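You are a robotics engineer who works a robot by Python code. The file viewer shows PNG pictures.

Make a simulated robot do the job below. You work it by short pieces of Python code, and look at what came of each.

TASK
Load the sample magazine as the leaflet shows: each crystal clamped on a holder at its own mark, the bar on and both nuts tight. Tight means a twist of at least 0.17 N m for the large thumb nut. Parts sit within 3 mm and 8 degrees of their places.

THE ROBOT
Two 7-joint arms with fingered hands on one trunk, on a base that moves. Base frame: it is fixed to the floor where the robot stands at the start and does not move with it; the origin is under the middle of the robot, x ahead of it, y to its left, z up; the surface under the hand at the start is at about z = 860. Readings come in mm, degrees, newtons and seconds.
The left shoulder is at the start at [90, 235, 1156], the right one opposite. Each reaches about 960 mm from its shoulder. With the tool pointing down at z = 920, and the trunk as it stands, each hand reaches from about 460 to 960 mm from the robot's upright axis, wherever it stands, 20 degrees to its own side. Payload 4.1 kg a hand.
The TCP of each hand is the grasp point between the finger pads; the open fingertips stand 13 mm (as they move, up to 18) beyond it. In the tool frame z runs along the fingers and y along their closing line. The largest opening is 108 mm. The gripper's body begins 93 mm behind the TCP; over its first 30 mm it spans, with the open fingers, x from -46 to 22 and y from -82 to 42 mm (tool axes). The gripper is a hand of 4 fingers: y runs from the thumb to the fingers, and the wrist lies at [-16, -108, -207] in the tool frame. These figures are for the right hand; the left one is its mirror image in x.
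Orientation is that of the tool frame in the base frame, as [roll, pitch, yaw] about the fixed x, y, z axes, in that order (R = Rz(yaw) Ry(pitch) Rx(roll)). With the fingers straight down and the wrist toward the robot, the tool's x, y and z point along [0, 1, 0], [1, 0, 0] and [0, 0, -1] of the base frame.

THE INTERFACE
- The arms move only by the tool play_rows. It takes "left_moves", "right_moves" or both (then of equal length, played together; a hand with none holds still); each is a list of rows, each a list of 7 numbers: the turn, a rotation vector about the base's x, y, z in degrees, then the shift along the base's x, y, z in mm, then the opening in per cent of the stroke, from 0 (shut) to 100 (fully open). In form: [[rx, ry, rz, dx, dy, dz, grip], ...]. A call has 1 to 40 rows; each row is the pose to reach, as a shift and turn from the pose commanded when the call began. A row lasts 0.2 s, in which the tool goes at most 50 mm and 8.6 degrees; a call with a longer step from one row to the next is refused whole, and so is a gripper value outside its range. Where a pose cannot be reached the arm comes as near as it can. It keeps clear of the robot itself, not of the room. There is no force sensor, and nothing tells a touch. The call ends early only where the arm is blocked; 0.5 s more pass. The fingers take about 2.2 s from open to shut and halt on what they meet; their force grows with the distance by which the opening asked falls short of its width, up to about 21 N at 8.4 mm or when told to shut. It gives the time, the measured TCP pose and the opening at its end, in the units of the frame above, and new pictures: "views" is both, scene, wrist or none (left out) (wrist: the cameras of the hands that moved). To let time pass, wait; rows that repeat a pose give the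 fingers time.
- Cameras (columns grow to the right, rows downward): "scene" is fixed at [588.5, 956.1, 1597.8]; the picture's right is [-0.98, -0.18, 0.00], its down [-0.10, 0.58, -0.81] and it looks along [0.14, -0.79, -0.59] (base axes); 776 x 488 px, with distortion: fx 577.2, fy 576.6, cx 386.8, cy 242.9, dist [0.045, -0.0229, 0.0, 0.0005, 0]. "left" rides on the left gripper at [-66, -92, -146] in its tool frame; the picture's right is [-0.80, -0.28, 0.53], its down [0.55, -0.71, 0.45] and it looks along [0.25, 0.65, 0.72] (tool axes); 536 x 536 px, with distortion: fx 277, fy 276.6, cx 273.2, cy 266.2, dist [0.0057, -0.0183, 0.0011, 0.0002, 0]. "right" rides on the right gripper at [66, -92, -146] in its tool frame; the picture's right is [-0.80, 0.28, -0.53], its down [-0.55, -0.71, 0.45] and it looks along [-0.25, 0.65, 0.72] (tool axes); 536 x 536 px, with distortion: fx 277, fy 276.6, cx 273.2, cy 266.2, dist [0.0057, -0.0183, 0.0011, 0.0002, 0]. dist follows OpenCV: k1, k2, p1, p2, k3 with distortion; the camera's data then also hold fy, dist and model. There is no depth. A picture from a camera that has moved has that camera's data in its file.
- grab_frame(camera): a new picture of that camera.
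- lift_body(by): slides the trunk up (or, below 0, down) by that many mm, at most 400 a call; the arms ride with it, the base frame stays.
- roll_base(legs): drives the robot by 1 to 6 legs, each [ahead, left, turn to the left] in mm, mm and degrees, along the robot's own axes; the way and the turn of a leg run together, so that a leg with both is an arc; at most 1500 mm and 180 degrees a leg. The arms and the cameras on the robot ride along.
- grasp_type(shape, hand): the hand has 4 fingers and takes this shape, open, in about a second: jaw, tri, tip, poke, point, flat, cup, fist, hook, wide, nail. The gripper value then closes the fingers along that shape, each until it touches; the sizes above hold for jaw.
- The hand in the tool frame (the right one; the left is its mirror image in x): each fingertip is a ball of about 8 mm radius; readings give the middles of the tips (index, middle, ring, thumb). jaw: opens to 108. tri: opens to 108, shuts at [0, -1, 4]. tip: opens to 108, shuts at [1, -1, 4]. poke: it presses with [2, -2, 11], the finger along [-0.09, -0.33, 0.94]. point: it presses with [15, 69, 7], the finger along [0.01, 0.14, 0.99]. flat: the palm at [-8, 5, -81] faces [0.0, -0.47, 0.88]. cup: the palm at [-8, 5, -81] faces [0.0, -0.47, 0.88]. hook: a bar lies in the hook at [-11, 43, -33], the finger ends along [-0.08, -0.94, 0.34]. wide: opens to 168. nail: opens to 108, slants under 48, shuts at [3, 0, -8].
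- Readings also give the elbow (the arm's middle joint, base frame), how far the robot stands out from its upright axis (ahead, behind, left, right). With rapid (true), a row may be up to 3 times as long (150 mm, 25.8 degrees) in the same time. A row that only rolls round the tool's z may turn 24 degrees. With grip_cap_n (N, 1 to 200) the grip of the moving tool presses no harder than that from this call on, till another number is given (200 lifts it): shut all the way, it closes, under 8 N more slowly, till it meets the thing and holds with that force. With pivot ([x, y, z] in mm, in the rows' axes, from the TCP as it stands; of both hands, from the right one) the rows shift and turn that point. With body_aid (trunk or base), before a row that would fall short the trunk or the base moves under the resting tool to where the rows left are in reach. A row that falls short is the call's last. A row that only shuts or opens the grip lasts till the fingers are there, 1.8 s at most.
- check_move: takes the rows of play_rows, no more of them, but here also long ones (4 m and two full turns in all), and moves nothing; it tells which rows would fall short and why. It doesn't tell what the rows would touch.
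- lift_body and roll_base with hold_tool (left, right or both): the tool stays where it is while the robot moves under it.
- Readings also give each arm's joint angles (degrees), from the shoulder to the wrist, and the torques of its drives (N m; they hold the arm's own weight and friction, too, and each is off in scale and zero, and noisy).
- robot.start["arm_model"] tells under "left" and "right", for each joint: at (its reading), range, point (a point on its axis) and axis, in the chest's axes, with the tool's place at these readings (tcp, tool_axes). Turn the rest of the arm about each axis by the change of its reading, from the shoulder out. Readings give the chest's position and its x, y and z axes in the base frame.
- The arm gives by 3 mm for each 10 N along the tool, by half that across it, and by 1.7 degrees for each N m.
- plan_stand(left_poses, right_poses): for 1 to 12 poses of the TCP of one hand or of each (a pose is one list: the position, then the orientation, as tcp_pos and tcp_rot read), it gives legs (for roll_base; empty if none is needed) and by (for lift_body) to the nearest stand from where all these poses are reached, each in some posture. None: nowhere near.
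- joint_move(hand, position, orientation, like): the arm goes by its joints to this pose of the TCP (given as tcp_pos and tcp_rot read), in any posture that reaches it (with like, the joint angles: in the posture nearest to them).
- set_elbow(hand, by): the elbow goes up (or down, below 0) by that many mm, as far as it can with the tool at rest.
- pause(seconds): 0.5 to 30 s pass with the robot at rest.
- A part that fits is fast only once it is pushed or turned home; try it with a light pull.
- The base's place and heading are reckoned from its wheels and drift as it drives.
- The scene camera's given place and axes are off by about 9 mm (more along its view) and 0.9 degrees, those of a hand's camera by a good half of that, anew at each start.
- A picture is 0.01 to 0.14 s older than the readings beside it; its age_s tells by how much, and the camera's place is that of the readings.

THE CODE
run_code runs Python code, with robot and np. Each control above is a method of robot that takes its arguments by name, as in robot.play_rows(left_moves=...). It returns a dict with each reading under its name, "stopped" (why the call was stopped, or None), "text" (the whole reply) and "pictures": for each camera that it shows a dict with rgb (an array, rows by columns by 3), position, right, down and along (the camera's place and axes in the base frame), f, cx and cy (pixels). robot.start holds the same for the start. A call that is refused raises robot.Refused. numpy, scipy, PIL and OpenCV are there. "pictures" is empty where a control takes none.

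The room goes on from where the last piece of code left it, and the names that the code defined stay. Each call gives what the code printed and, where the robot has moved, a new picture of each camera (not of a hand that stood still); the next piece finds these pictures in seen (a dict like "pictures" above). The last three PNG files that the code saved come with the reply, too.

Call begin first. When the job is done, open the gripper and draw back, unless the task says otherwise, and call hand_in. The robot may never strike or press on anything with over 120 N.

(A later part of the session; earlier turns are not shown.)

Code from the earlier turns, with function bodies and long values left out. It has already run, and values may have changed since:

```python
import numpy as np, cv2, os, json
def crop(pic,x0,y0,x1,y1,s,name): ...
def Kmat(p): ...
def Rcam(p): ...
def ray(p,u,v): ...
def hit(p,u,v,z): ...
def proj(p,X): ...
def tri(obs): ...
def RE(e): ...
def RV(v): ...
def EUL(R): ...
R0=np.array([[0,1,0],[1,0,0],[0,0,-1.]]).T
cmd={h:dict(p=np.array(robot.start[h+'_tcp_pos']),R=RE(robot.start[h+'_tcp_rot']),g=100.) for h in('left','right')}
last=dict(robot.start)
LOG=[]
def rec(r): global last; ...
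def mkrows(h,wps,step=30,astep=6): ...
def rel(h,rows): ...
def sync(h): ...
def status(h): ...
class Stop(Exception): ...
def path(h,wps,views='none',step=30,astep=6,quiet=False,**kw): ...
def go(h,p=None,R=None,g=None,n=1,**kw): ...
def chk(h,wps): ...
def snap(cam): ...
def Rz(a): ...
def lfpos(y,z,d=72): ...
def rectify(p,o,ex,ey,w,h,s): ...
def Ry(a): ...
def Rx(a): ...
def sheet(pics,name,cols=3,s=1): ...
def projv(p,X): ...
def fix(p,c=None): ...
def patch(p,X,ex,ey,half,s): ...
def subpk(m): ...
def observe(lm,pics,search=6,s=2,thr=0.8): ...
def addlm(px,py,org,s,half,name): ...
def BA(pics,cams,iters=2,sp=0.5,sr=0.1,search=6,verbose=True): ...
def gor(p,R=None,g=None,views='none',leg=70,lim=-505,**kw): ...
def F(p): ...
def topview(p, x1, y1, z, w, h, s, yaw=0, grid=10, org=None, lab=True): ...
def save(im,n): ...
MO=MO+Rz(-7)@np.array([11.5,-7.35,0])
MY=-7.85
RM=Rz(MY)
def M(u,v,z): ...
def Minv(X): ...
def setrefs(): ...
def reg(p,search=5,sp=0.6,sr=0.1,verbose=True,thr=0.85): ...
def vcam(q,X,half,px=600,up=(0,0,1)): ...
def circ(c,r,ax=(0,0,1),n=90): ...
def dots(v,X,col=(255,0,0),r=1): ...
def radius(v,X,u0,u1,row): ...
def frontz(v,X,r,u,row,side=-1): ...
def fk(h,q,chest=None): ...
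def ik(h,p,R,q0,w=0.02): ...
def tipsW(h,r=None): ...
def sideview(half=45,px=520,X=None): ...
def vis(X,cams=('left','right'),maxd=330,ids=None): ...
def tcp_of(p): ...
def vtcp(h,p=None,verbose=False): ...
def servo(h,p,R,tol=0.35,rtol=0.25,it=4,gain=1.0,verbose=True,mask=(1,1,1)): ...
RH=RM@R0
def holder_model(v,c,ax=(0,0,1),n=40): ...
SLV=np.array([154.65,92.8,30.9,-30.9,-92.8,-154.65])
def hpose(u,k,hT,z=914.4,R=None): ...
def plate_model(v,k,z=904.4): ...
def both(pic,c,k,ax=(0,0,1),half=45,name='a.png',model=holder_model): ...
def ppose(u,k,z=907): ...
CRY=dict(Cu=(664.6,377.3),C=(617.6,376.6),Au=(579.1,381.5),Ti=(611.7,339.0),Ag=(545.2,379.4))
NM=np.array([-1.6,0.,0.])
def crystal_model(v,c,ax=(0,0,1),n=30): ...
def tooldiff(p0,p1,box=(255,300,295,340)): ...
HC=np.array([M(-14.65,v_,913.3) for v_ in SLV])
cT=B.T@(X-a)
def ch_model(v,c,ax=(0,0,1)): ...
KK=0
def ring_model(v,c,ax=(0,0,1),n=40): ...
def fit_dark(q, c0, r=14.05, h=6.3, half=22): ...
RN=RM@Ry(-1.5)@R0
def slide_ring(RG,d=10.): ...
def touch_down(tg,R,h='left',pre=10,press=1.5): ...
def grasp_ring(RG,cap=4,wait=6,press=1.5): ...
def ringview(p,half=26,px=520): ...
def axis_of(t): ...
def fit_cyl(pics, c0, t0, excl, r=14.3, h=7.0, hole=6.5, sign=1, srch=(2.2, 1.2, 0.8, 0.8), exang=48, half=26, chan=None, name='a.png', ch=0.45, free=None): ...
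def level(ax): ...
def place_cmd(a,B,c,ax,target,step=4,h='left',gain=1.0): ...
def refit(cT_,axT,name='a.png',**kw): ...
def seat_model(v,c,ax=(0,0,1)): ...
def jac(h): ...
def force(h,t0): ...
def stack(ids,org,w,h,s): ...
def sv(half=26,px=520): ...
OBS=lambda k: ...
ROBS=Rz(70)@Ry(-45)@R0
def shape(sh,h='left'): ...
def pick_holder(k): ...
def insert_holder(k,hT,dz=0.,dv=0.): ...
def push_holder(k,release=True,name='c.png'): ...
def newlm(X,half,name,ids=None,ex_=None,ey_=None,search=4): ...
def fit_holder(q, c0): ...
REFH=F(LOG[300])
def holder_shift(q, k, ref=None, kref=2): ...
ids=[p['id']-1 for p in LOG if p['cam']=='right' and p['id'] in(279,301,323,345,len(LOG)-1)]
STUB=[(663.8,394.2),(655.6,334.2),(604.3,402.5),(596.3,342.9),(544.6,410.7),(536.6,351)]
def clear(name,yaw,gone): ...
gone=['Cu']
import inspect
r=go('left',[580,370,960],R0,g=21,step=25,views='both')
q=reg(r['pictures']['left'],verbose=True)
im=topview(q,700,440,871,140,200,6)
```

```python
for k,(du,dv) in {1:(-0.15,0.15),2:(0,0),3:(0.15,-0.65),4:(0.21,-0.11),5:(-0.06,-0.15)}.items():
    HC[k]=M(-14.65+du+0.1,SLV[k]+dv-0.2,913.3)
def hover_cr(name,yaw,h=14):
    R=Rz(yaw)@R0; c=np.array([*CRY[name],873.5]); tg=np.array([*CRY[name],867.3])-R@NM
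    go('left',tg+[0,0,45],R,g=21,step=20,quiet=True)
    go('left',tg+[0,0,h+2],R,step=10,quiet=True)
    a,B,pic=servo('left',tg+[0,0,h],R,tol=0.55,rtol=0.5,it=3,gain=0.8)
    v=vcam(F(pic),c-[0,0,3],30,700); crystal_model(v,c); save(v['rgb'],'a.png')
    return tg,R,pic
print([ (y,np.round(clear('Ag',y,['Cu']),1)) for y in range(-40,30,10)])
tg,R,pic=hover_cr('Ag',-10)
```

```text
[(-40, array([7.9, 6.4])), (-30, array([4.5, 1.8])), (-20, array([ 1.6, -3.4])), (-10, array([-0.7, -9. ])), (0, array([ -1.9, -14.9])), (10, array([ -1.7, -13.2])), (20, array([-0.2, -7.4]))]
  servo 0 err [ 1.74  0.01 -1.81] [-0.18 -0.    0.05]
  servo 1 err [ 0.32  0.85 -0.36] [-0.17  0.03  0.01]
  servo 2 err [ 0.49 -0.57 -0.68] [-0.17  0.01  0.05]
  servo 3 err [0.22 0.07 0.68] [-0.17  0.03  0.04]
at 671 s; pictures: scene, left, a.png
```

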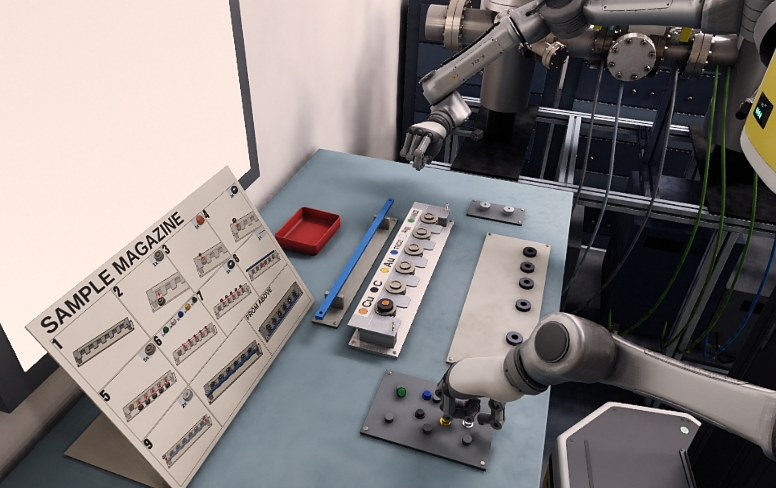

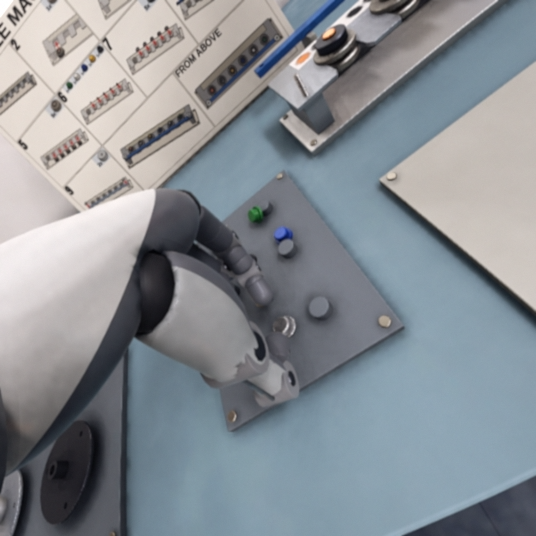

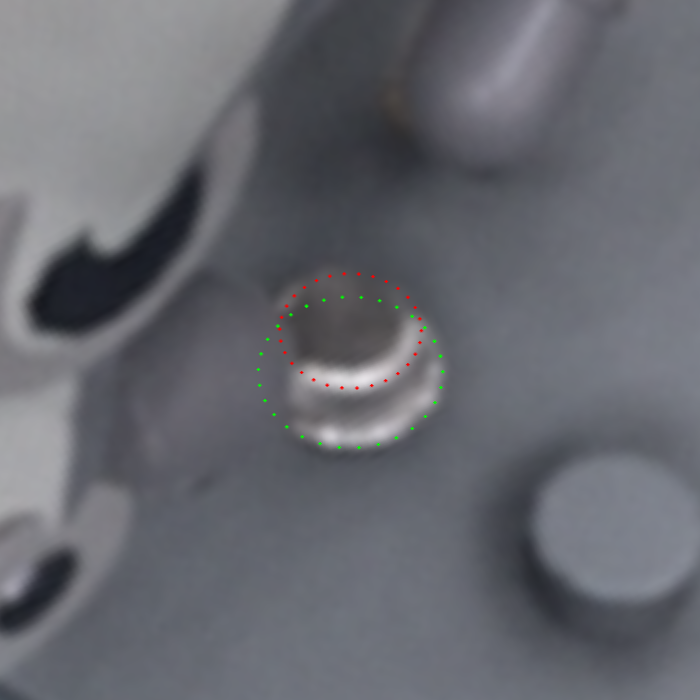

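```python
for nm,gone in (('Ag',['Cu']),('Au',['Cu','Ag']),('C',['Cu','Ag','Au']),('Ti',['Cu','Ag','Au','C'])):
    print(nm,[ (y,np.round(clear(nm,y,gone),0).astype(int).tolist()) for y in range(-110,70,10)])
go('left',cmd['left']['p']+[0,0,25],step=10,quiet=True)
tg,R,pic=hover_cr('Ag',-45)
```

```text
Ag [(-110, [-5, -14]), (-100, [-5, -12]), (-90, [-4, -16]), (-80, [-4, -12]), (-70, [-2, -7]), (-60, [1, -2]), (-50, [5, 3]), (-40, [8, 6]), (-30, [5, 2]), (-20, [2, -3]), (-10, [-1, -9]), (0, [-2, -15]), (10, [-2, -13]), (20, [0, -7]), (30, [2, -2]), (40, [1, -1]), (50, [-2, -5]), (60, [-4, -10])]
Au [(-110, [3, -1]), (-100, [6, 4]), (-90, [10, 1]), (-80, [8, -5]), (-70, [7, -11]), (-60, [7, -10]), (-50, [9, -9]), (-40, [9, -17]), (-30, [6, -9]), (-20, [4, -8]), (-10, [3, -15]), (0, [3, -12]), (10, [3, -5]), (20, [1, -5]), (30, [-1, -10]), (40, [-2, -16]), (50, [-1, -10]), (60, [1, -5])]
C [(-110, [3, -10]), (-100, [2, -16]), (-90, [-1, -11]), (-80, [-4, -8]), (-70, [-6, -13]), (-60, [-6, -16]), (-50, [-5, -11]), (-40, [-2, -8]), (-30, [1, -5]), (-20, [4, 1]), (-10, [8, 6]), (0, [10, 3]), (10, [13, -2]), (20, [11, -5]), (30, [9, -3]), (40, [6, -5]), (50, [5, -12]), (60, [4, -15])]
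Ti [(-110, [5, 8]), (-100, [5, 7]), (-90, [3, 3]), (-80, [1, 2]), (-70, [-1, 0]), (-60, [-4, -3]), (-50, [-6, -5]), (-40, [-9, -8]), (-30, [-11, -11]), (-20, [-14, -13]), (-10, [-14, -13]), (0, [-12, -11]), (10, [-9, -13]), (20, [-7, -8]), (30, [-4, -3]), (40, [-2, 0]), (50, [0, 2]), (60, [3, 5])]
  servo 0 err [ 2.54  0.57 -2.61] [-0.09 -0.01  0.12]
  servo 1 err [-0.13  0.02 -0.64] [-0.03  0.04  0.04]
  servo 2 err [ 0.56 -0.34  0.65] [-0.08  0.11  0.  ]
  servo 3 err [ 0.08 -0.14  0.76] [-0.08  0.12  0.  ]
at 677 s; pictures: scene, left, a.png
```

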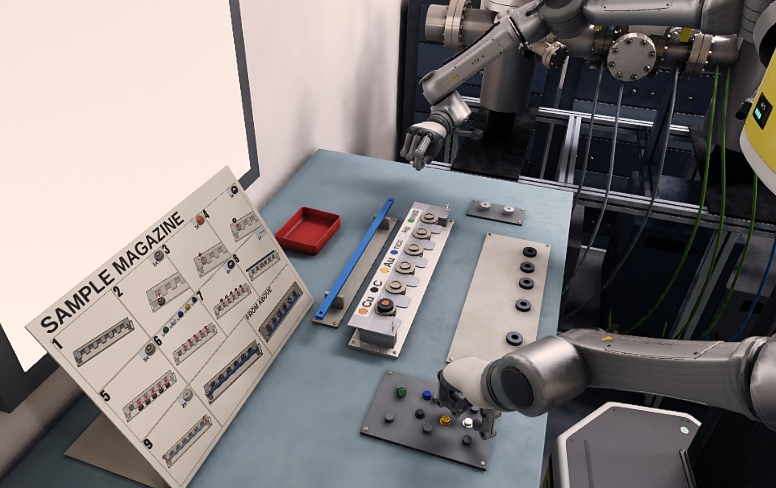

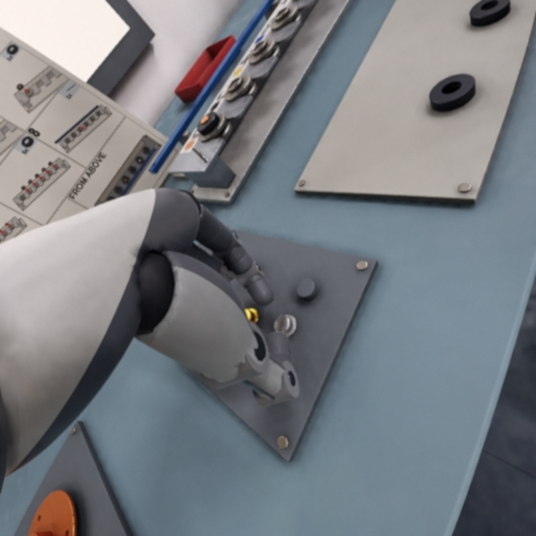

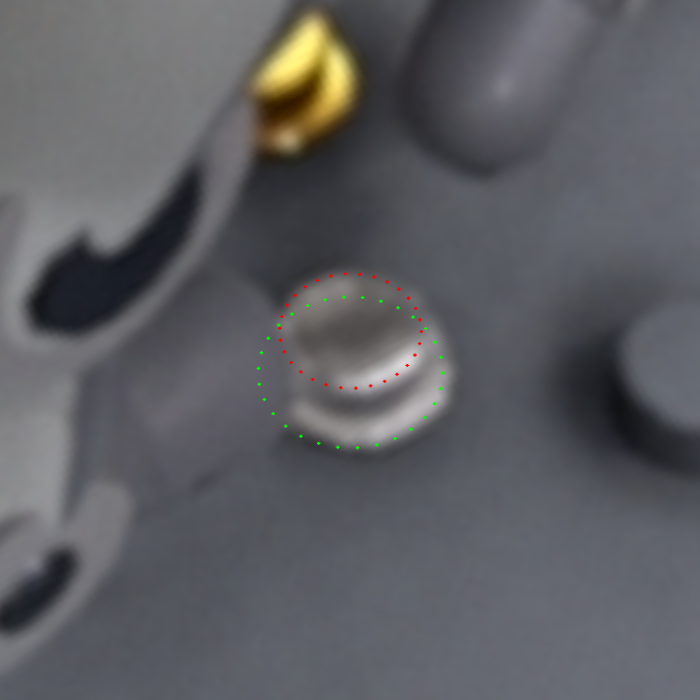

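```python
def down_pinch(name,tg,R,press=1.2,lift=10):
    h='left'; c=np.array([*CRY[name],873.5])
    a,B,pic=vtcp(h)
    go(h,cmd[h]['p']+(tg+[0,0,4]-a)*[.5,.5,1],step=4,quiet=True); a,B,pic=vtcp(h); print('  4',a-tg)
    go(h,cmd[h]['p']+(tg+[0,0,1.5]-a)*[.6,.6,1],n=2,quiet=True); a,B,pic=vtcp(h); print('  near',a-tg,last['left_fingertips'])
    go(h,cmd[h]['p']+[0,0,tg[2]-a[2]-press],step=1.2,quiet=True); a,B,pic=vtcp(h)
    print('  down',a-tg,last[h+'_fingertips'][0],last[h+'_fingertips'][3])
    vs=[crystal_model(vcam(F(pic),c-[0,0,3],24,520),c)]
    r=go(h,g=0,grip_cap_n=5,quiet=True); r=rec(robot.pause(seconds=0.6)); a,B,pic=vtcp(h)
    print('  shut',a-tg,r['left_opening'],r['left_fingertips'][0],r['left_fingertips'][3])
    vs.append(crystal_model(vcam(F(pic),c-[0,0,3],24,520),c))
    r=go(h,cmd[h]['p']+[0,0,lift],step=5,quiet=True); a,B,pic=vtcp(h)
    print('  up',a-tg,r['left_opening'],r['left_fingertips'][0],r['left_fingertips'][3])
    c2=a+B@cT; vs.append(crystal_model(vcam(F(pic),c2-[0,0,3],24,520),c2))
    sheet(vs,'a.png',3)
print(cT)
cT=np.array([-0.5,1.1,-6.9])
down_pinch('Ag',tg,R)
```

```text
[-0.52  1.11 -6.91]
  4 [-0.11 -0.54  4.92]
  near [-0.24  0.05  1.19] [[-1.6, 19.0, -7.0], [9.8, -3.5, -51.4], [27.4, -7.2, -60.2], [0.3, -19.5, -8.8]]
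  down [ 0.66 -0.35  0.11] [-1.7, 17.9, -7.2] [0.3, -19.5, -8.8]
  shut [0.35 0.07 0.03] 6.4 [-2.9, 12.7, -6.4] [-1.7, -12.7, -7.6]
  up [0.82 0.69 8.84] 5.6 [-2.9, 12.7, -6.4] [-1.2, -11.7, -7.9]
at 682 s; pictures: scene, left, a.png
```

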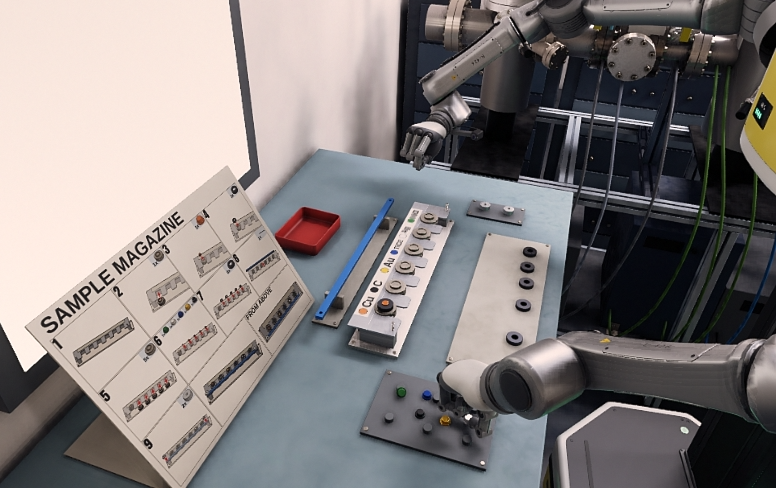

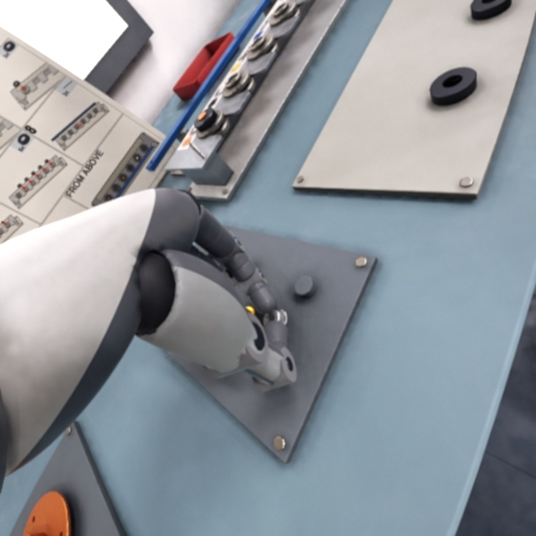

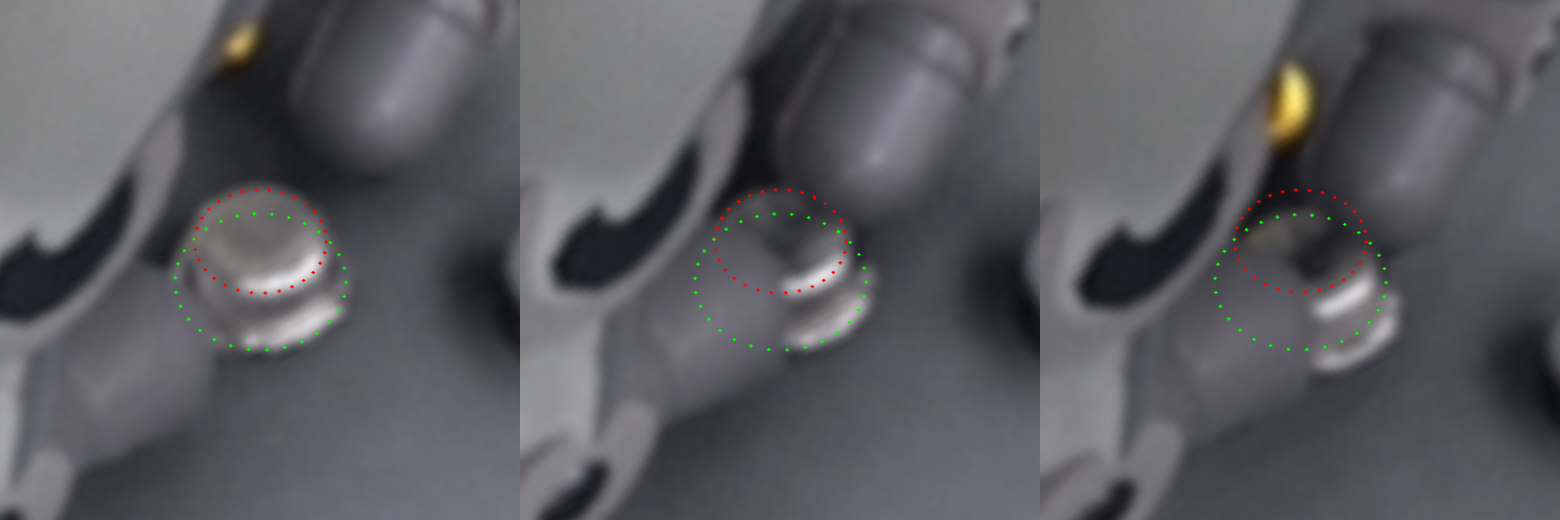

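```python
def held(n=2,dt=2.5,cT_=None,name='a.png'):
    cT_=cT if cT_ is None else cT_; vs=[]
    for i in range(n):
        if i: rec(robot.pause(seconds=dt))
        a,B,pic=vtcp('left'); c2=a+B@cT_; vs.append(crystal_model(vcam(F(pic),c2-[0,0,3],18,520),c2)); print(last['left_opening'],last['left_fingertips'][0],last['left_fingertips'][3])
    sheet(vs,name,n)
held(3,2.5)
```

```text
5.6 [-2.9, 12.7, -6.4] [-1.2, -11.7, -7.9]
5.5 [-2.9, 12.7, -6.4] [-0.8, -13.2, -8.0]
5.5 [-2.9, 12.7, -6.4] [-1.0, -11.3, -8.2]
at 687 s; pictures: scene, a.png
```

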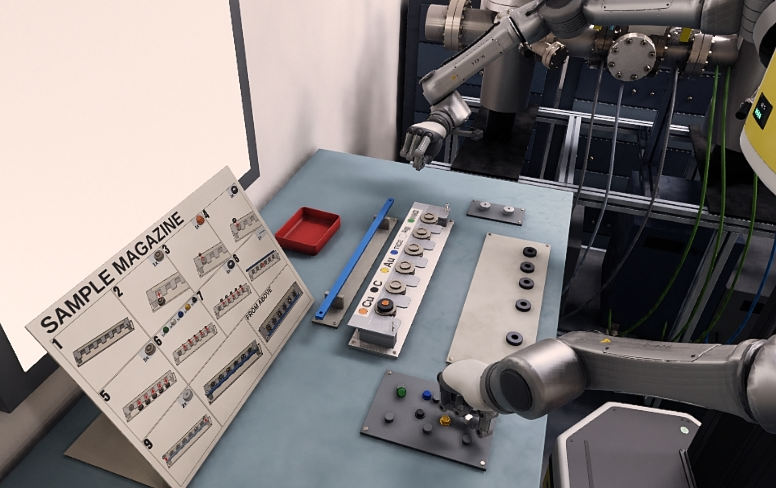

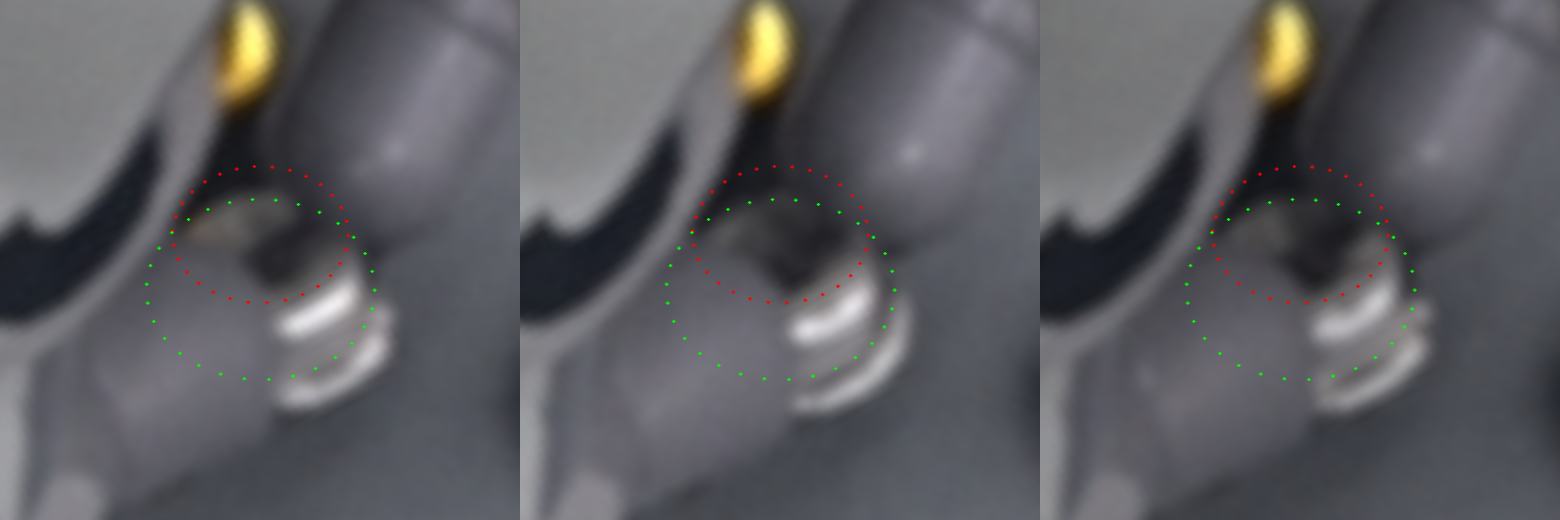

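```python
def carry_cr(k,cT_,hov=22):
    global KK; KK=k
    p=cmd['left']['p']
    go('left',[p[0],p[1],945],step=10,quiet=True)
    tg=HC[k]+[0,0,hov]-RH@cT_
    go('left',[tg[0]-20,tg[1]+10,945],RH,step=25,astep=4,quiet=True)
    go('left',tg+[0,0,2],step=10,quiet=True)
    a,B,pic=servo('left',tg,RH,tol=0.6,rtol=0.4,it=2,gain=0.8,verbose=False)
    print(a-tg,last['left_opening'],last['left_fingertips'][0],last['left_fingertips'][3])
    return look_cr(k,cT_,(a,B,pic))
def look_cr(k,cT_,abp=None,half=22,px=780,name='a.png',dz=None):
    a,B,pic=vtcp('left') if abp is None else abp
    c=a+B@cT_; pr=snap('right'); reg(pr,verbose=False); vs=[]
    for pp in (pic,pr):
        v=vcam(F(pp),(c+HC[k])/2-[0,0,3],half,px); ch_model(v,c); vs.append(v)
    sheet(vs,name,2); print('crystal - HC',RM.T@(c-HC[k])); return a,B,vs
cT4=np.array([-1.6,0.2,-5.8])
a,B,vs=carry_cr(4,cT4)
```

```text
[-0.49  0.11 -0.5 ] 0.0 [-3.7, 6.3, -7.7] [-2.5, -6.0, -9.6]
crystal - HC [-0.51  0.05 21.5 ]
at 696 s; pictures: scene, left, a.png
```

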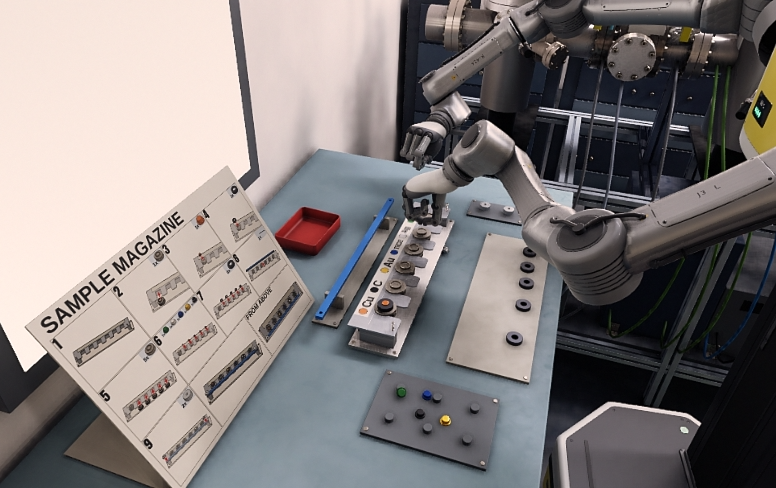

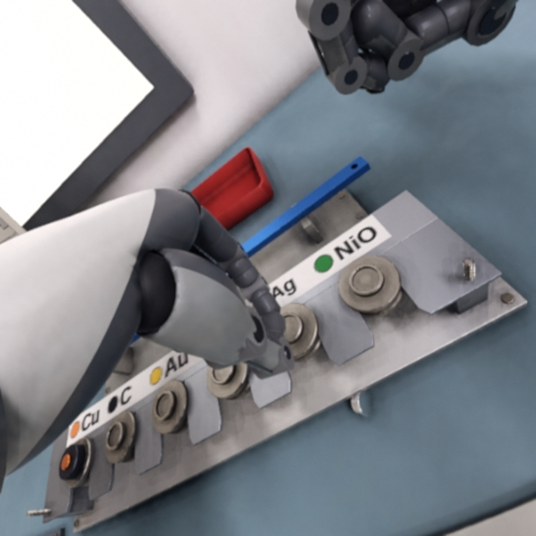

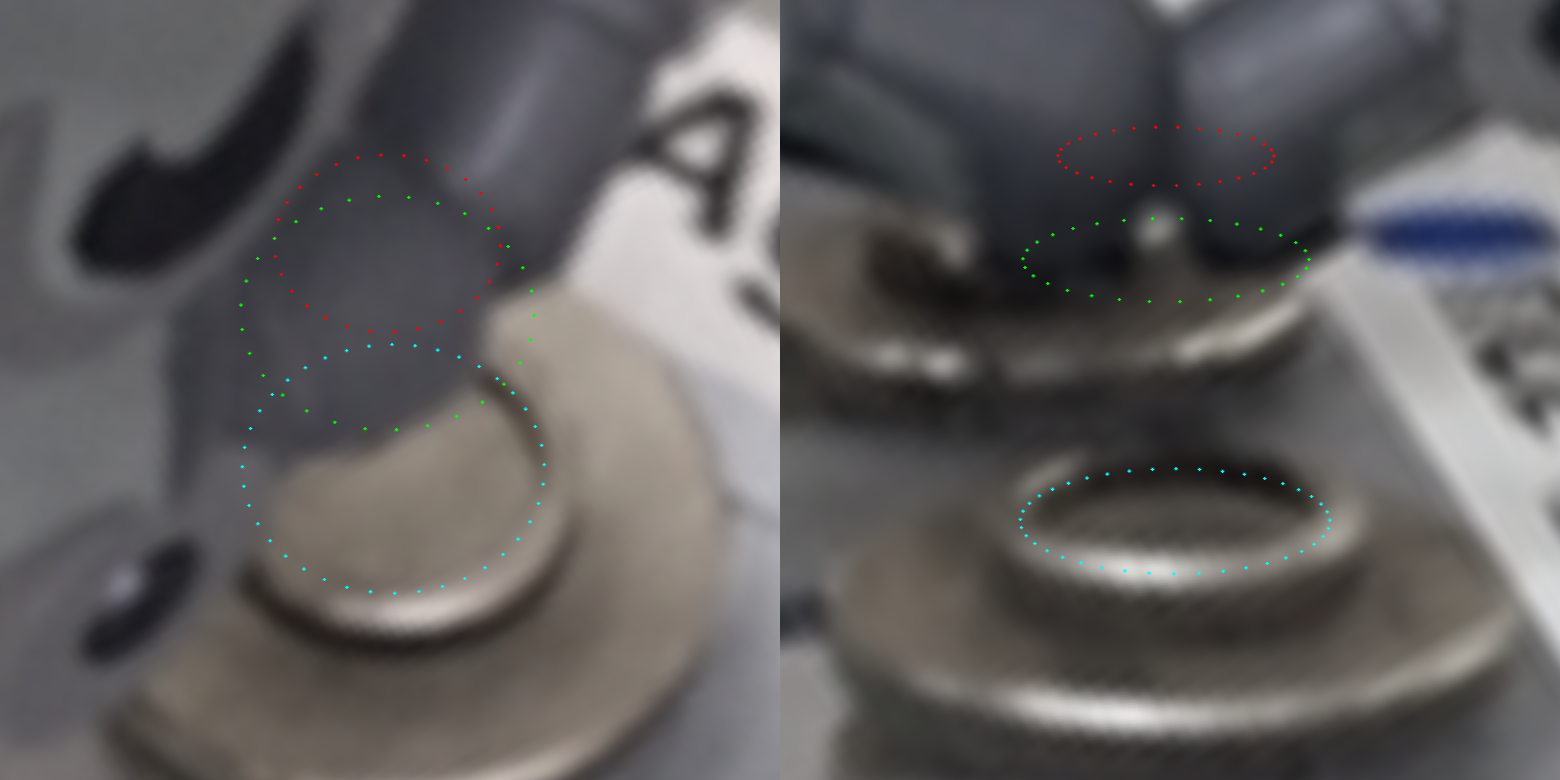

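```python
pic=LOG[-2] if LOG[-2]['cam']=='left' else [p for p in LOG if p['cam']=='left'][-1]
pl=[p for p in LOG if p['cam']=='left' and 'vp' in p][-1]; pr=[p for p in LOG if p['cam']=='right'][-1]
X=hit(F(pl),358,403,868); print(X,Minv(X))
vs=[vcam(F(p),X,30,600) for p in (pl,pr)]
go('left',cmd['left']['p']+[0,0,20],step=10,quiet=True)
go('left',[X[0]+5,X[1]+25,935],RH,g=21,step=15,quiet=True)
a,B,p2=vtcp('left'); vs.append(vcam(F(p2),X,30,600)); sheet(vs,'a.png',3)
```

```text
[620.19 -57.55 868.  ] [ -66.76 -103.94  868.  ]
at 698 s; pictures: scene, left, a.png
```

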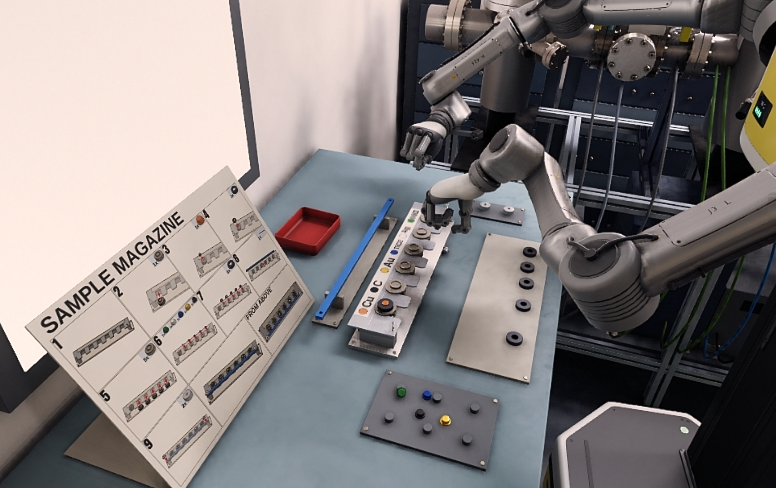

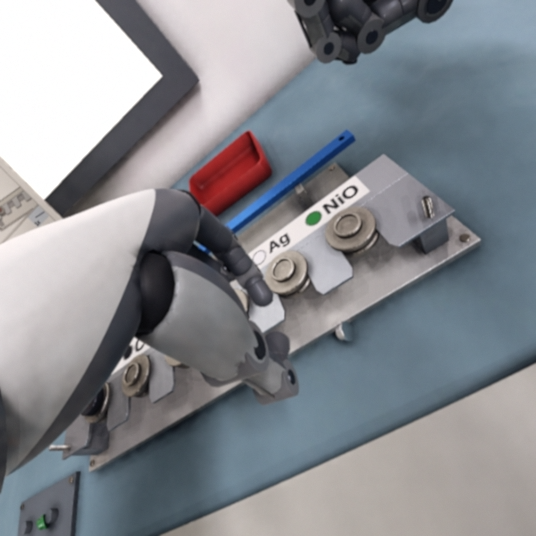

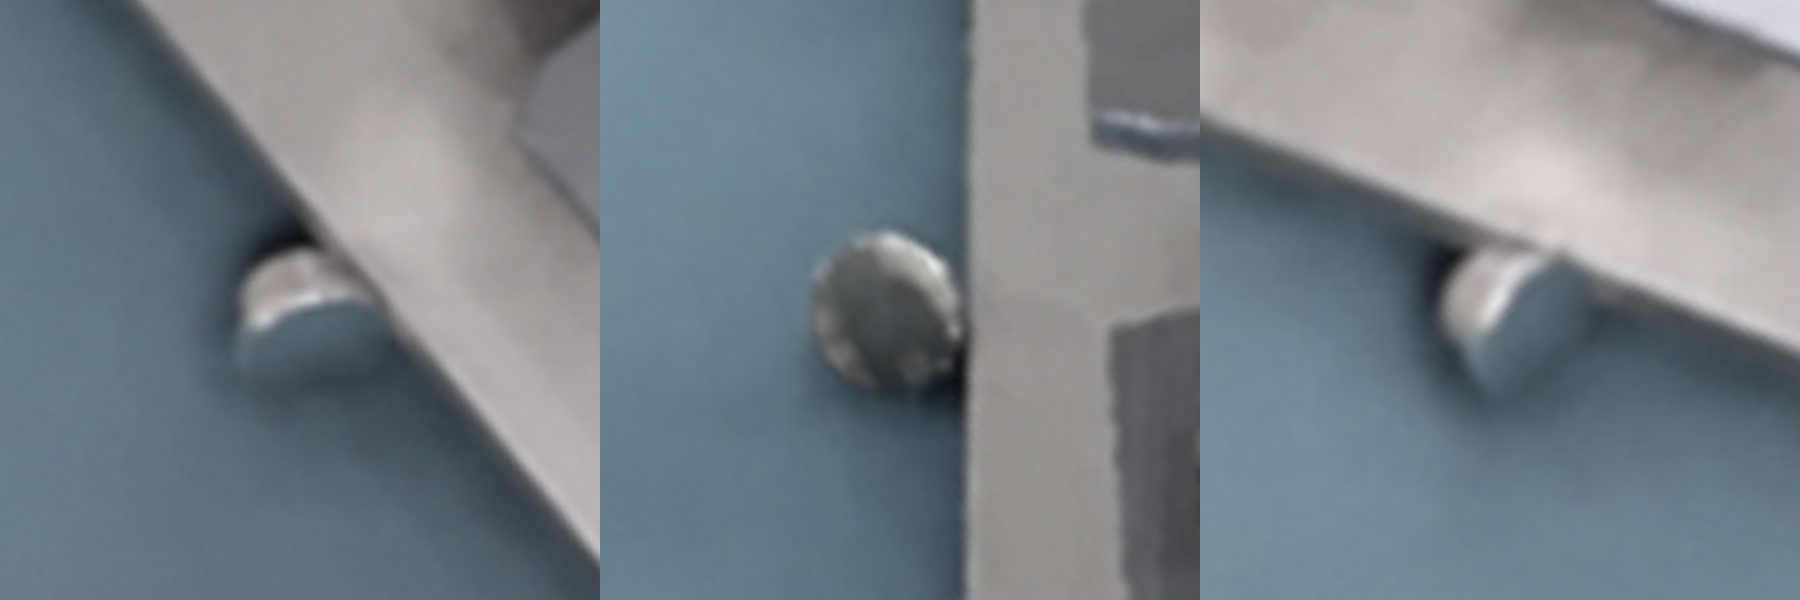

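```python
for p in LOG:
    if p['cam']=='left' and p['shape']=='nail' and (p['id']<175 or p['id']>365):
        print(p['id'],p['t'],np.round(p.get('vp',p['tp']),1),p['tips'][0],p['tips'][3])
```

```text
42 119.4 [ 639.8  330.  1020.2] [ 0.2 31.  -6.5] [  2.1 -32.2  -9.3]
43 123.4 [ 639.8  330.  1020.2] [-1.6 13.5 -8.8] [ -0.2 -12.7  -9.4]
51 160.6 [557.9 250.  975.5] [-3.  13.8 -7.1] [ -1.  -14.   -9.6]
52 163.2 [578.8 120.1 992.1] [-3.  13.8 -7.1] [ -1.  -14.   -9.6]
89 None [614.2 119.3 961. ] [-2.  18.4 -7.2] [  0.1 -18.9  -8.9]
91 None [614.2 119.3 961. ] [-2.8 14.1 -6.8] [ -1.2 -13.4  -8.8]
92 None [662.6 379.1 883.1] [-1.6 19.7 -6.5] [ -0.1 -19.7  -8.9]
93 None [664.1 378.7 879.7] [-1.6 19.7 -6.5] [ -0.1 -19.7  -8.9]
94 None [664.1 378.7 871.7] [-1.6 19.7 -6.5] [ -0.1 -19.7  -8.9]
95 None [664.7 378.3 869.5] [-1.6 19.7 -6.5] [ -0.1 -19.7  -8.9]
96 None [663.8 379.1 868.3] [-1.6 19.7 -6.5] [ -0.1 -19.7  -8.9]
97 None [664.5 378.6 867.4] [-1.5 18.8 -7.8] [ -0.1 -19.7  -8.9]
98 228.3 [664.9 378.  868. ] [-2.  13.  -7.4] [ -1.2 -11.7  -7.7]
99 229.2 [663.9 378.9 872.3] [-2.8 13.5 -7.5] [ -2.2 -12.2  -9.9]
100 None [664.2 378.3 872.7] [-2.8 13.5 -7.5] [ -2.2 -12.2  -9.9]
101 None [664.3 379.  896. ] [-2.8 13.5 -7.5] [ -2.2 -12.2  -9.9]
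102 None [706.6 190.9 930.8] [-2.8 13.5 -7.5] [ -2.2 -12.2  -9.9]
104 None [705.6 192.5 918.4] [-2.8 13.5 -7.5] [ -2.2 -12.2  -9.9]
105 None [705.9 192.2 916.1] [-2.8 13.5 -7.5] [ -2.2 -12.2  -9.9]
106 None [705.9 192.2 916.2] [-2.8 13.5 -7.5] [ -2.2 -12.2  -9.9]
107 None [705.9 192.3 916.3] [-2.8 13.5 -7.5] [ -2.2 -12.2  -9.9]
108 None [705.9 192.3 916.3] [-2.8 13.5 -7.5] [ -2.2 -12.2  -9.9]
109 None [706.3 191.8 915.1] [-2.8 13.5 -7.5] [ -2.2 -12.2  -9.9]
110 None [706.5 192.5 915.9] [-2.8 13.5 -7.5] [ -2.2 -12.2  -9.9]
112 None [706.2 192.2 914.2] [-2.8 13.5 -7.5] [ -2.2 -12.2  -9.9]
114 None [705.5 207.6 953.5] [-2.2 17.4 -6.8] [ -1.6 -17.8  -8.5]
116 253.0 [498.3 233.5 906. ] [-0.6 27.3 -6.5] [  0.7 -27.   -9.5]
117 None [487.9 234.1 881.1] [-0.6 27.3 -6.5] [  0.7 -27.   -9.5]
118 None [490.9 232.9 877.8] [-0.6 27.3 -6.5] [  0.7 -27.   -9.5]
119 None [489.9 234.5 878. ] [-0.6 27.3 -6.5] [  0.7 -27.   -9.5]
120 None [490.  234.3 877.6] [-0.6 27.3 -6.5] [  0.7 -27.   -9.5]
121 None [491.4 233.5 870.7] [-0.6 27.3 -6.5] [  0.7 -27.   -9.5]
122 None [490.8 233.7 869.3] [-0.6 27.3 -6.5] [  0.7 -27.   -9.5]
123 None [490.6 233.8 867.9] [-0.6 27.3 -6.5] [  0.7 -27.   -9.5]
124 None [490.9 233.5 867.5] [-0.6 27.3 -6.5] [  0.7 -27.   -9.5]
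125 None [490.1 233.9 866.9] [-0.7 27.6 -7.3] [  0.9 -28.4  -8.7]
126 None [490.6 233.7 867. ] [-0.7 27.6 -7.3] [  0.9 -28.4  -8.7]
127 261.2 [491.8 233.4 866.3] [-2.3 22.1 -7.7] [  0.1 -21.3  -9.1]
128 262.1 [490.4 233.6 872.7] [-1.4 18.8 -7.2] [ -1.  -18.8  -8.6]
129 264.6 [490.4 234.1 895.6] [-0.8 26.1 -7.7] [  0.8 -25.5  -8.3]
130 None [489.7 232.5 880.8] [-0.8 26.1 -7.7] [  0.8 -25.5  -8.3]
131 None [490.8 233.4 877.9] [-0.8 26.1 -7.7] [  0.8 -25.5  -8.3]
132 None [492.3 232.8 876.8] [-0.8 26.1 -7.7] [  0.8 -25.5  -8.3]
133 None [491.6 234.3 878.4] [-0.8 26.1 -7.7] [  0.8 -25.5  -8.3]
134 None [491.  234.2 871.7] [-0.8 26.1 -7.7] [  0.8 -25.5  -8.3]
135 None [491.6 233.6 869.7] [-0.8 26.1 -7.7] [  0.8 -25.5  -8.3]
136 None [491.7 233.7 868.1] [-0.8 26.1 -7.7] [  0.8 -25.5  -8.3]
137 None [490.9 233.9 867.1] [-0.8 26.1 -7.7] [  0.8 -25.5  -8.3]
138 None [491.  234.  866.9] [-0.8 26.1 -7.7] [  0.8 -25.5  -8.3]
139 None [491.2 234.  866.8] [-0.9 24.6 -7.7] [  0.8 -25.5  -8.3]
140 None [491.4 233.2 866.2] [-2.4 20.3 -8.6] [  0.4 -19.3 -10.6]
141 275.8 [491.8 233.4 869.1] [-2.4 19.2 -8.8] [ -0.1 -19.1  -9.1]
142 276.7 [491.1 233.7 870.8] [-1.7 17.8 -7.8] [ -1.2 -18.7  -9.4]
143 277.6 [491.7 233.5 875. ] [-1.7 17.8 -7.8] [  0.2 -17.9  -7.3]
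144 281.9 [491.6 234.1 913. ] [-1.4 26.1 -7.6] [  1.2 -27.2  -9.1]
157 None [487.6 233.9 880. ] [-0.8 25.7 -6.7] [  0.8 -27.2  -9.5]
158 None [490.3 234.9 878.5] [-0.8 25.7 -6.7] [  0.8 -27.2  -9.5]
159 None [490.4 235.5 876.8] [-0.8 25.7 -6.7] [  0.8 -27.2  -9.5]
160 None [490.8 234.3 876.6] [-0.8 25.7 -6.7] [  0.8 -27.2  -9.5]
161 None [490.7 235.3 870.8] [-0.8 25.7 -6.7] [  0.8 -27.2  -9.5]
162 None [489.6 234.6 869. ] [-0.8 25.7 -6.7] [  0.8 -27.2  -9.5]
163 None [490.2 234.2 867.4] [-0.8 25.7 -6.7] [  0.8 -27.2  -9.5]
164 None [490.1 235.1 866.5] [-0.8 25.7 -6.7] [  0.9 -27.4  -9.3]
165 None [490.2 234.6 866.3] [-1.2 25.7 -7.6] [  0.9 -27.4  -9.3]
166 None [490.3 234.7 866.3] [-2.  20.2 -8.4] [ -0.5 -21.8  -8.9]
167 None [490.2 235.6 869.4] [-2.  20.2 -8.4] [ -0.5 -21.8  -8.9]
168 None [490.9 234.5 873.8] [-2.  20.2 -8.4] [ -0.5 -21.8  -8.9]
169 None [490.8 234.4 877. ] [-2.  20.2 -8.4] [ -0.5 -21.8  -8.9]
170 None [490.8 234.7 876.8] [-2.  19.4 -7. ] [ -0.5 -21.8  -8.9]
171 None [490.8 234.6 876.9] [-3.7  5.1 -7.4] [-1.7 -6.7 -8.7]
172 321.0 [502.7 245.7 936.5] [-1.2 23.5 -7.6] [  1.  -25.3  -9.2]
173 325.0 [487.7  58.6 951.1] [-1.2 23.5 -7.6] [  1.  -25.3  -9.2]
174 None [489.1 235.3 883.1] [-1.2 24.9 -7.2] [  0.5 -26.9  -8.4]
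370 667.3 [578.6 369.3 961.1] [-1.6 19.  -7. ] [  0.3 -19.5  -8.8]
371 None [543.7 381.  883.1] [-1.6 19.  -7. ] [  0.3 -19.5  -8.8]
372 None [545.2 380.1 881.7] [-1.6 19.  -7. ] [  0.3 -19.5  -8.8]
373 None [545.  381.5 882. ] [-1.6 19.  -7. ] [  0.3 -19.5  -8.8]
374 None [545.3 380.9 880.6] [-1.6 19.  -7. ] [  0.3 -19.5  -8.8]
375 None [543.8 380.  883.9] [-1.6 19.  -7. ] [  0.3 -19.5  -8.8]
376 None [546.5 380.5 881.9] [-1.6 19.  -7. ] [  0.3 -19.5  -8.8]
377 None [545.8 380.9 880.7] [-1.6 19.  -7. ] [  0.3 -19.5  -8.8]
378 None [546.3 380.7 880.5] [-1.6 19.  -7. ] [  0.3 -19.5  -8.8]
379 None [546.3 380.7 880.5] [-1.6 19.  -7. ] [  0.3 -19.5  -8.8]
380 None [546.2 380.  872.2] [-1.6 19.  -7. ] [  0.3 -19.5  -8.8]
381 None [546.1 380.6 868.5] [-1.6 19.  -7. ] [  0.3 -19.5  -8.8]
382 None [547.  380.2 867.4] [-1.7 17.9 -7.2] [  0.3 -19.5  -8.8]
383 None [546.7 380.6 867.3] [-2.9 12.7 -6.4] [ -1.7 -12.7  -7.6]
384 None [547.2 381.2 876.1] [-2.9 12.7 -6.4] [ -1.2 -11.7  -7.9]
385 None [547.2 381.2 876.1] [-2.9 12.7 -6.4] [ -1.2 -11.7  -7.9]
386 None [546.7 380.9 876.2] [-2.9 12.7 -6.4] [ -0.8 -13.2  -8. ]
387 None [546.7 380.9 876.2] [-2.9 12.7 -6.4] [ -1.  -11.3  -8.2]
388 None [672.  -53.8 931.7] [-3.7  6.3 -7.7] [-1.6 -6.9 -8.3]
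389 None [673.1 -52.3 929. ] [-3.7  6.3 -7.7] [-2.5 -6.  -9.6]
391 None [623.8 -33.2 934.6] [-1.8 18.2 -7. ] [  0.  -19.5  -8.7]
at 698 s; pictures: none, as the robot has not moved
```

```python
def full_model(v,b,ax,n=24):
    ax=np.array(ax,float); ax/=np.linalg.norm(ax)
    dots(v,circ(b,8,ax,n),(0,255,0)); dots(v,circ(b+ax*7.3,6,ax,n),(255,0,0)); return v
PS=[pl,pr,p2]
vs=[vcam(F(p),X,30,600) for p in PS]
b,res=tri([(vs[0],315,335),(vs[1],288,312),(vs[2],335,322)]); print(b,Minv(b),res)
out=[]
for phi in (65,80):
    ax=RM@[np.cos(np.radians(phi))*np.cos(np.radians(19)),np.sin(np.radians(phi))*np.cos(np.radians(19)),-np.sin(np.radians(19))]
    for p in PS:
        v=vcam(F(p),b,20,520); full_model(v,b,ax); dots(v,[M(-59,vv,870) for vv in range(-130,-80,2)],(255,255,0)); out.append(v)
sheet(out,'a.png',3)
```

```text
[618.46 -61.51 868.92] [ -67.93 -108.1   868.92] [[1.3, 0.8], [-0.8, 0.2], [-1.2, -1.0]]
at 698 s; pictures: a.png
```

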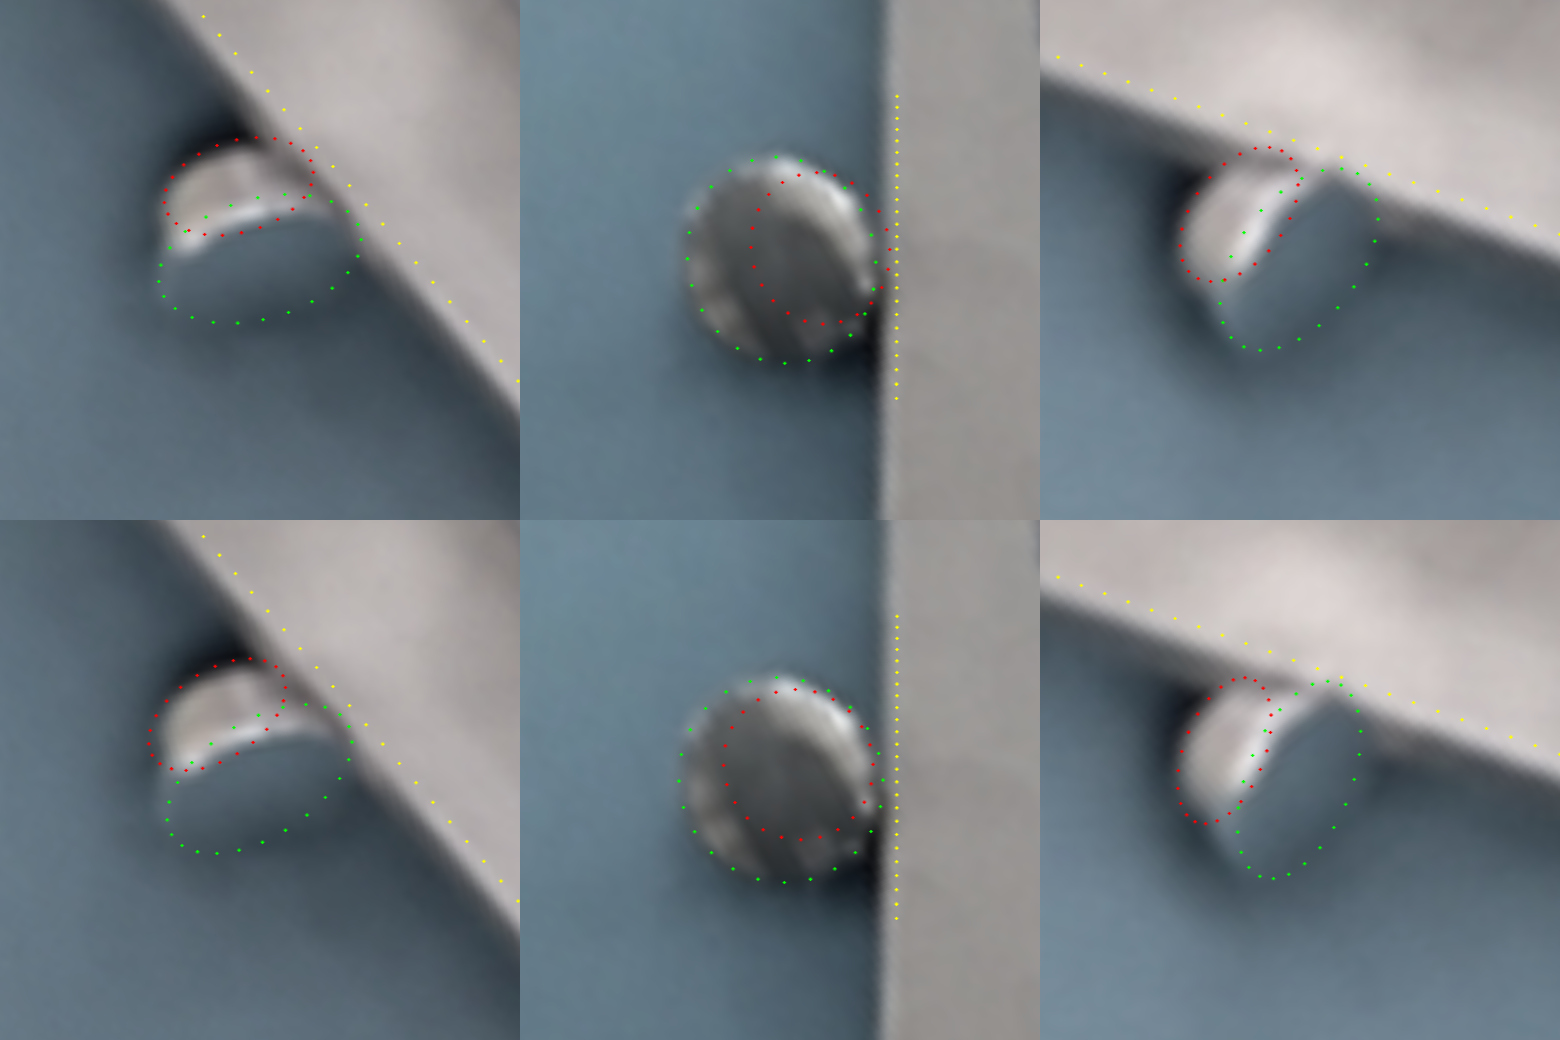

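```python
bAg=b.copy(); hd=RM@[np.cos(np.radians(69)),np.sin(np.radians(69)),0]
go('left',cmd['left']['p']+RM@[-60,0,15],step=15,quiet=True)
shape('point'); print(last['left_fingertips'])
IT=np.array(last['left_fingertips'][0])
RT=RM@Ry(-3)@R0
print(RT@[0,0.14,0.99])
tg=bAg*[1,1,0]+hd*15+[0,0,881.7]-RT@IT
print(tg,Minv(tg))
go('left',tg+[0,0,45]+RM@[-6,0,0],RT,step=12,quiet=True)
a,B,pic=servo('left',tg+[0,0,40]+RM@[-3,0,0],RT,tol=0.7,rtol=0.5,it=2,gain=0.8)
def look_tip(pic,a,B,X,half=35,name='a.png'):
    pr=snap('right'); reg(pr,verbose=False); vs=[]
    for pp in (pic,pr):
        v=vcam(F(pp),X,half,700); c=a+B@np.array(last['left_fingertips'][0]); dots(v,circ(c,8,v['along'],30)); vs.append(v)
    sheet(vs,name,2); print('tip',Minv(c))
look_tip(pic,a,B,bAg+[0,0,30],50)
```

```text
[[-15.2, 69.1, 0.0], [11.0, -8.0, -54.5], [27.0, -11.3, -63.9], [-11.1, 36.2, -28.9]]
[ 0.19 -0.03 -0.98]
[559.42 -23.89 878.08] [-131.56  -78.9   878.08]
  servo 0 err [ 4.46  0.73 -4.9 ] [-0.2  -0.31  0.07]
  servo 1 err [ 1.1  -0.59 -1.17] [0.16 0.19 0.11]
  servo 2 err [-0.21 -0.12  0.19] [0.11 0.21 0.05]
tip [-66.26 -93.8  921.35]
at 704 s; pictures: scene, left, a.png
```

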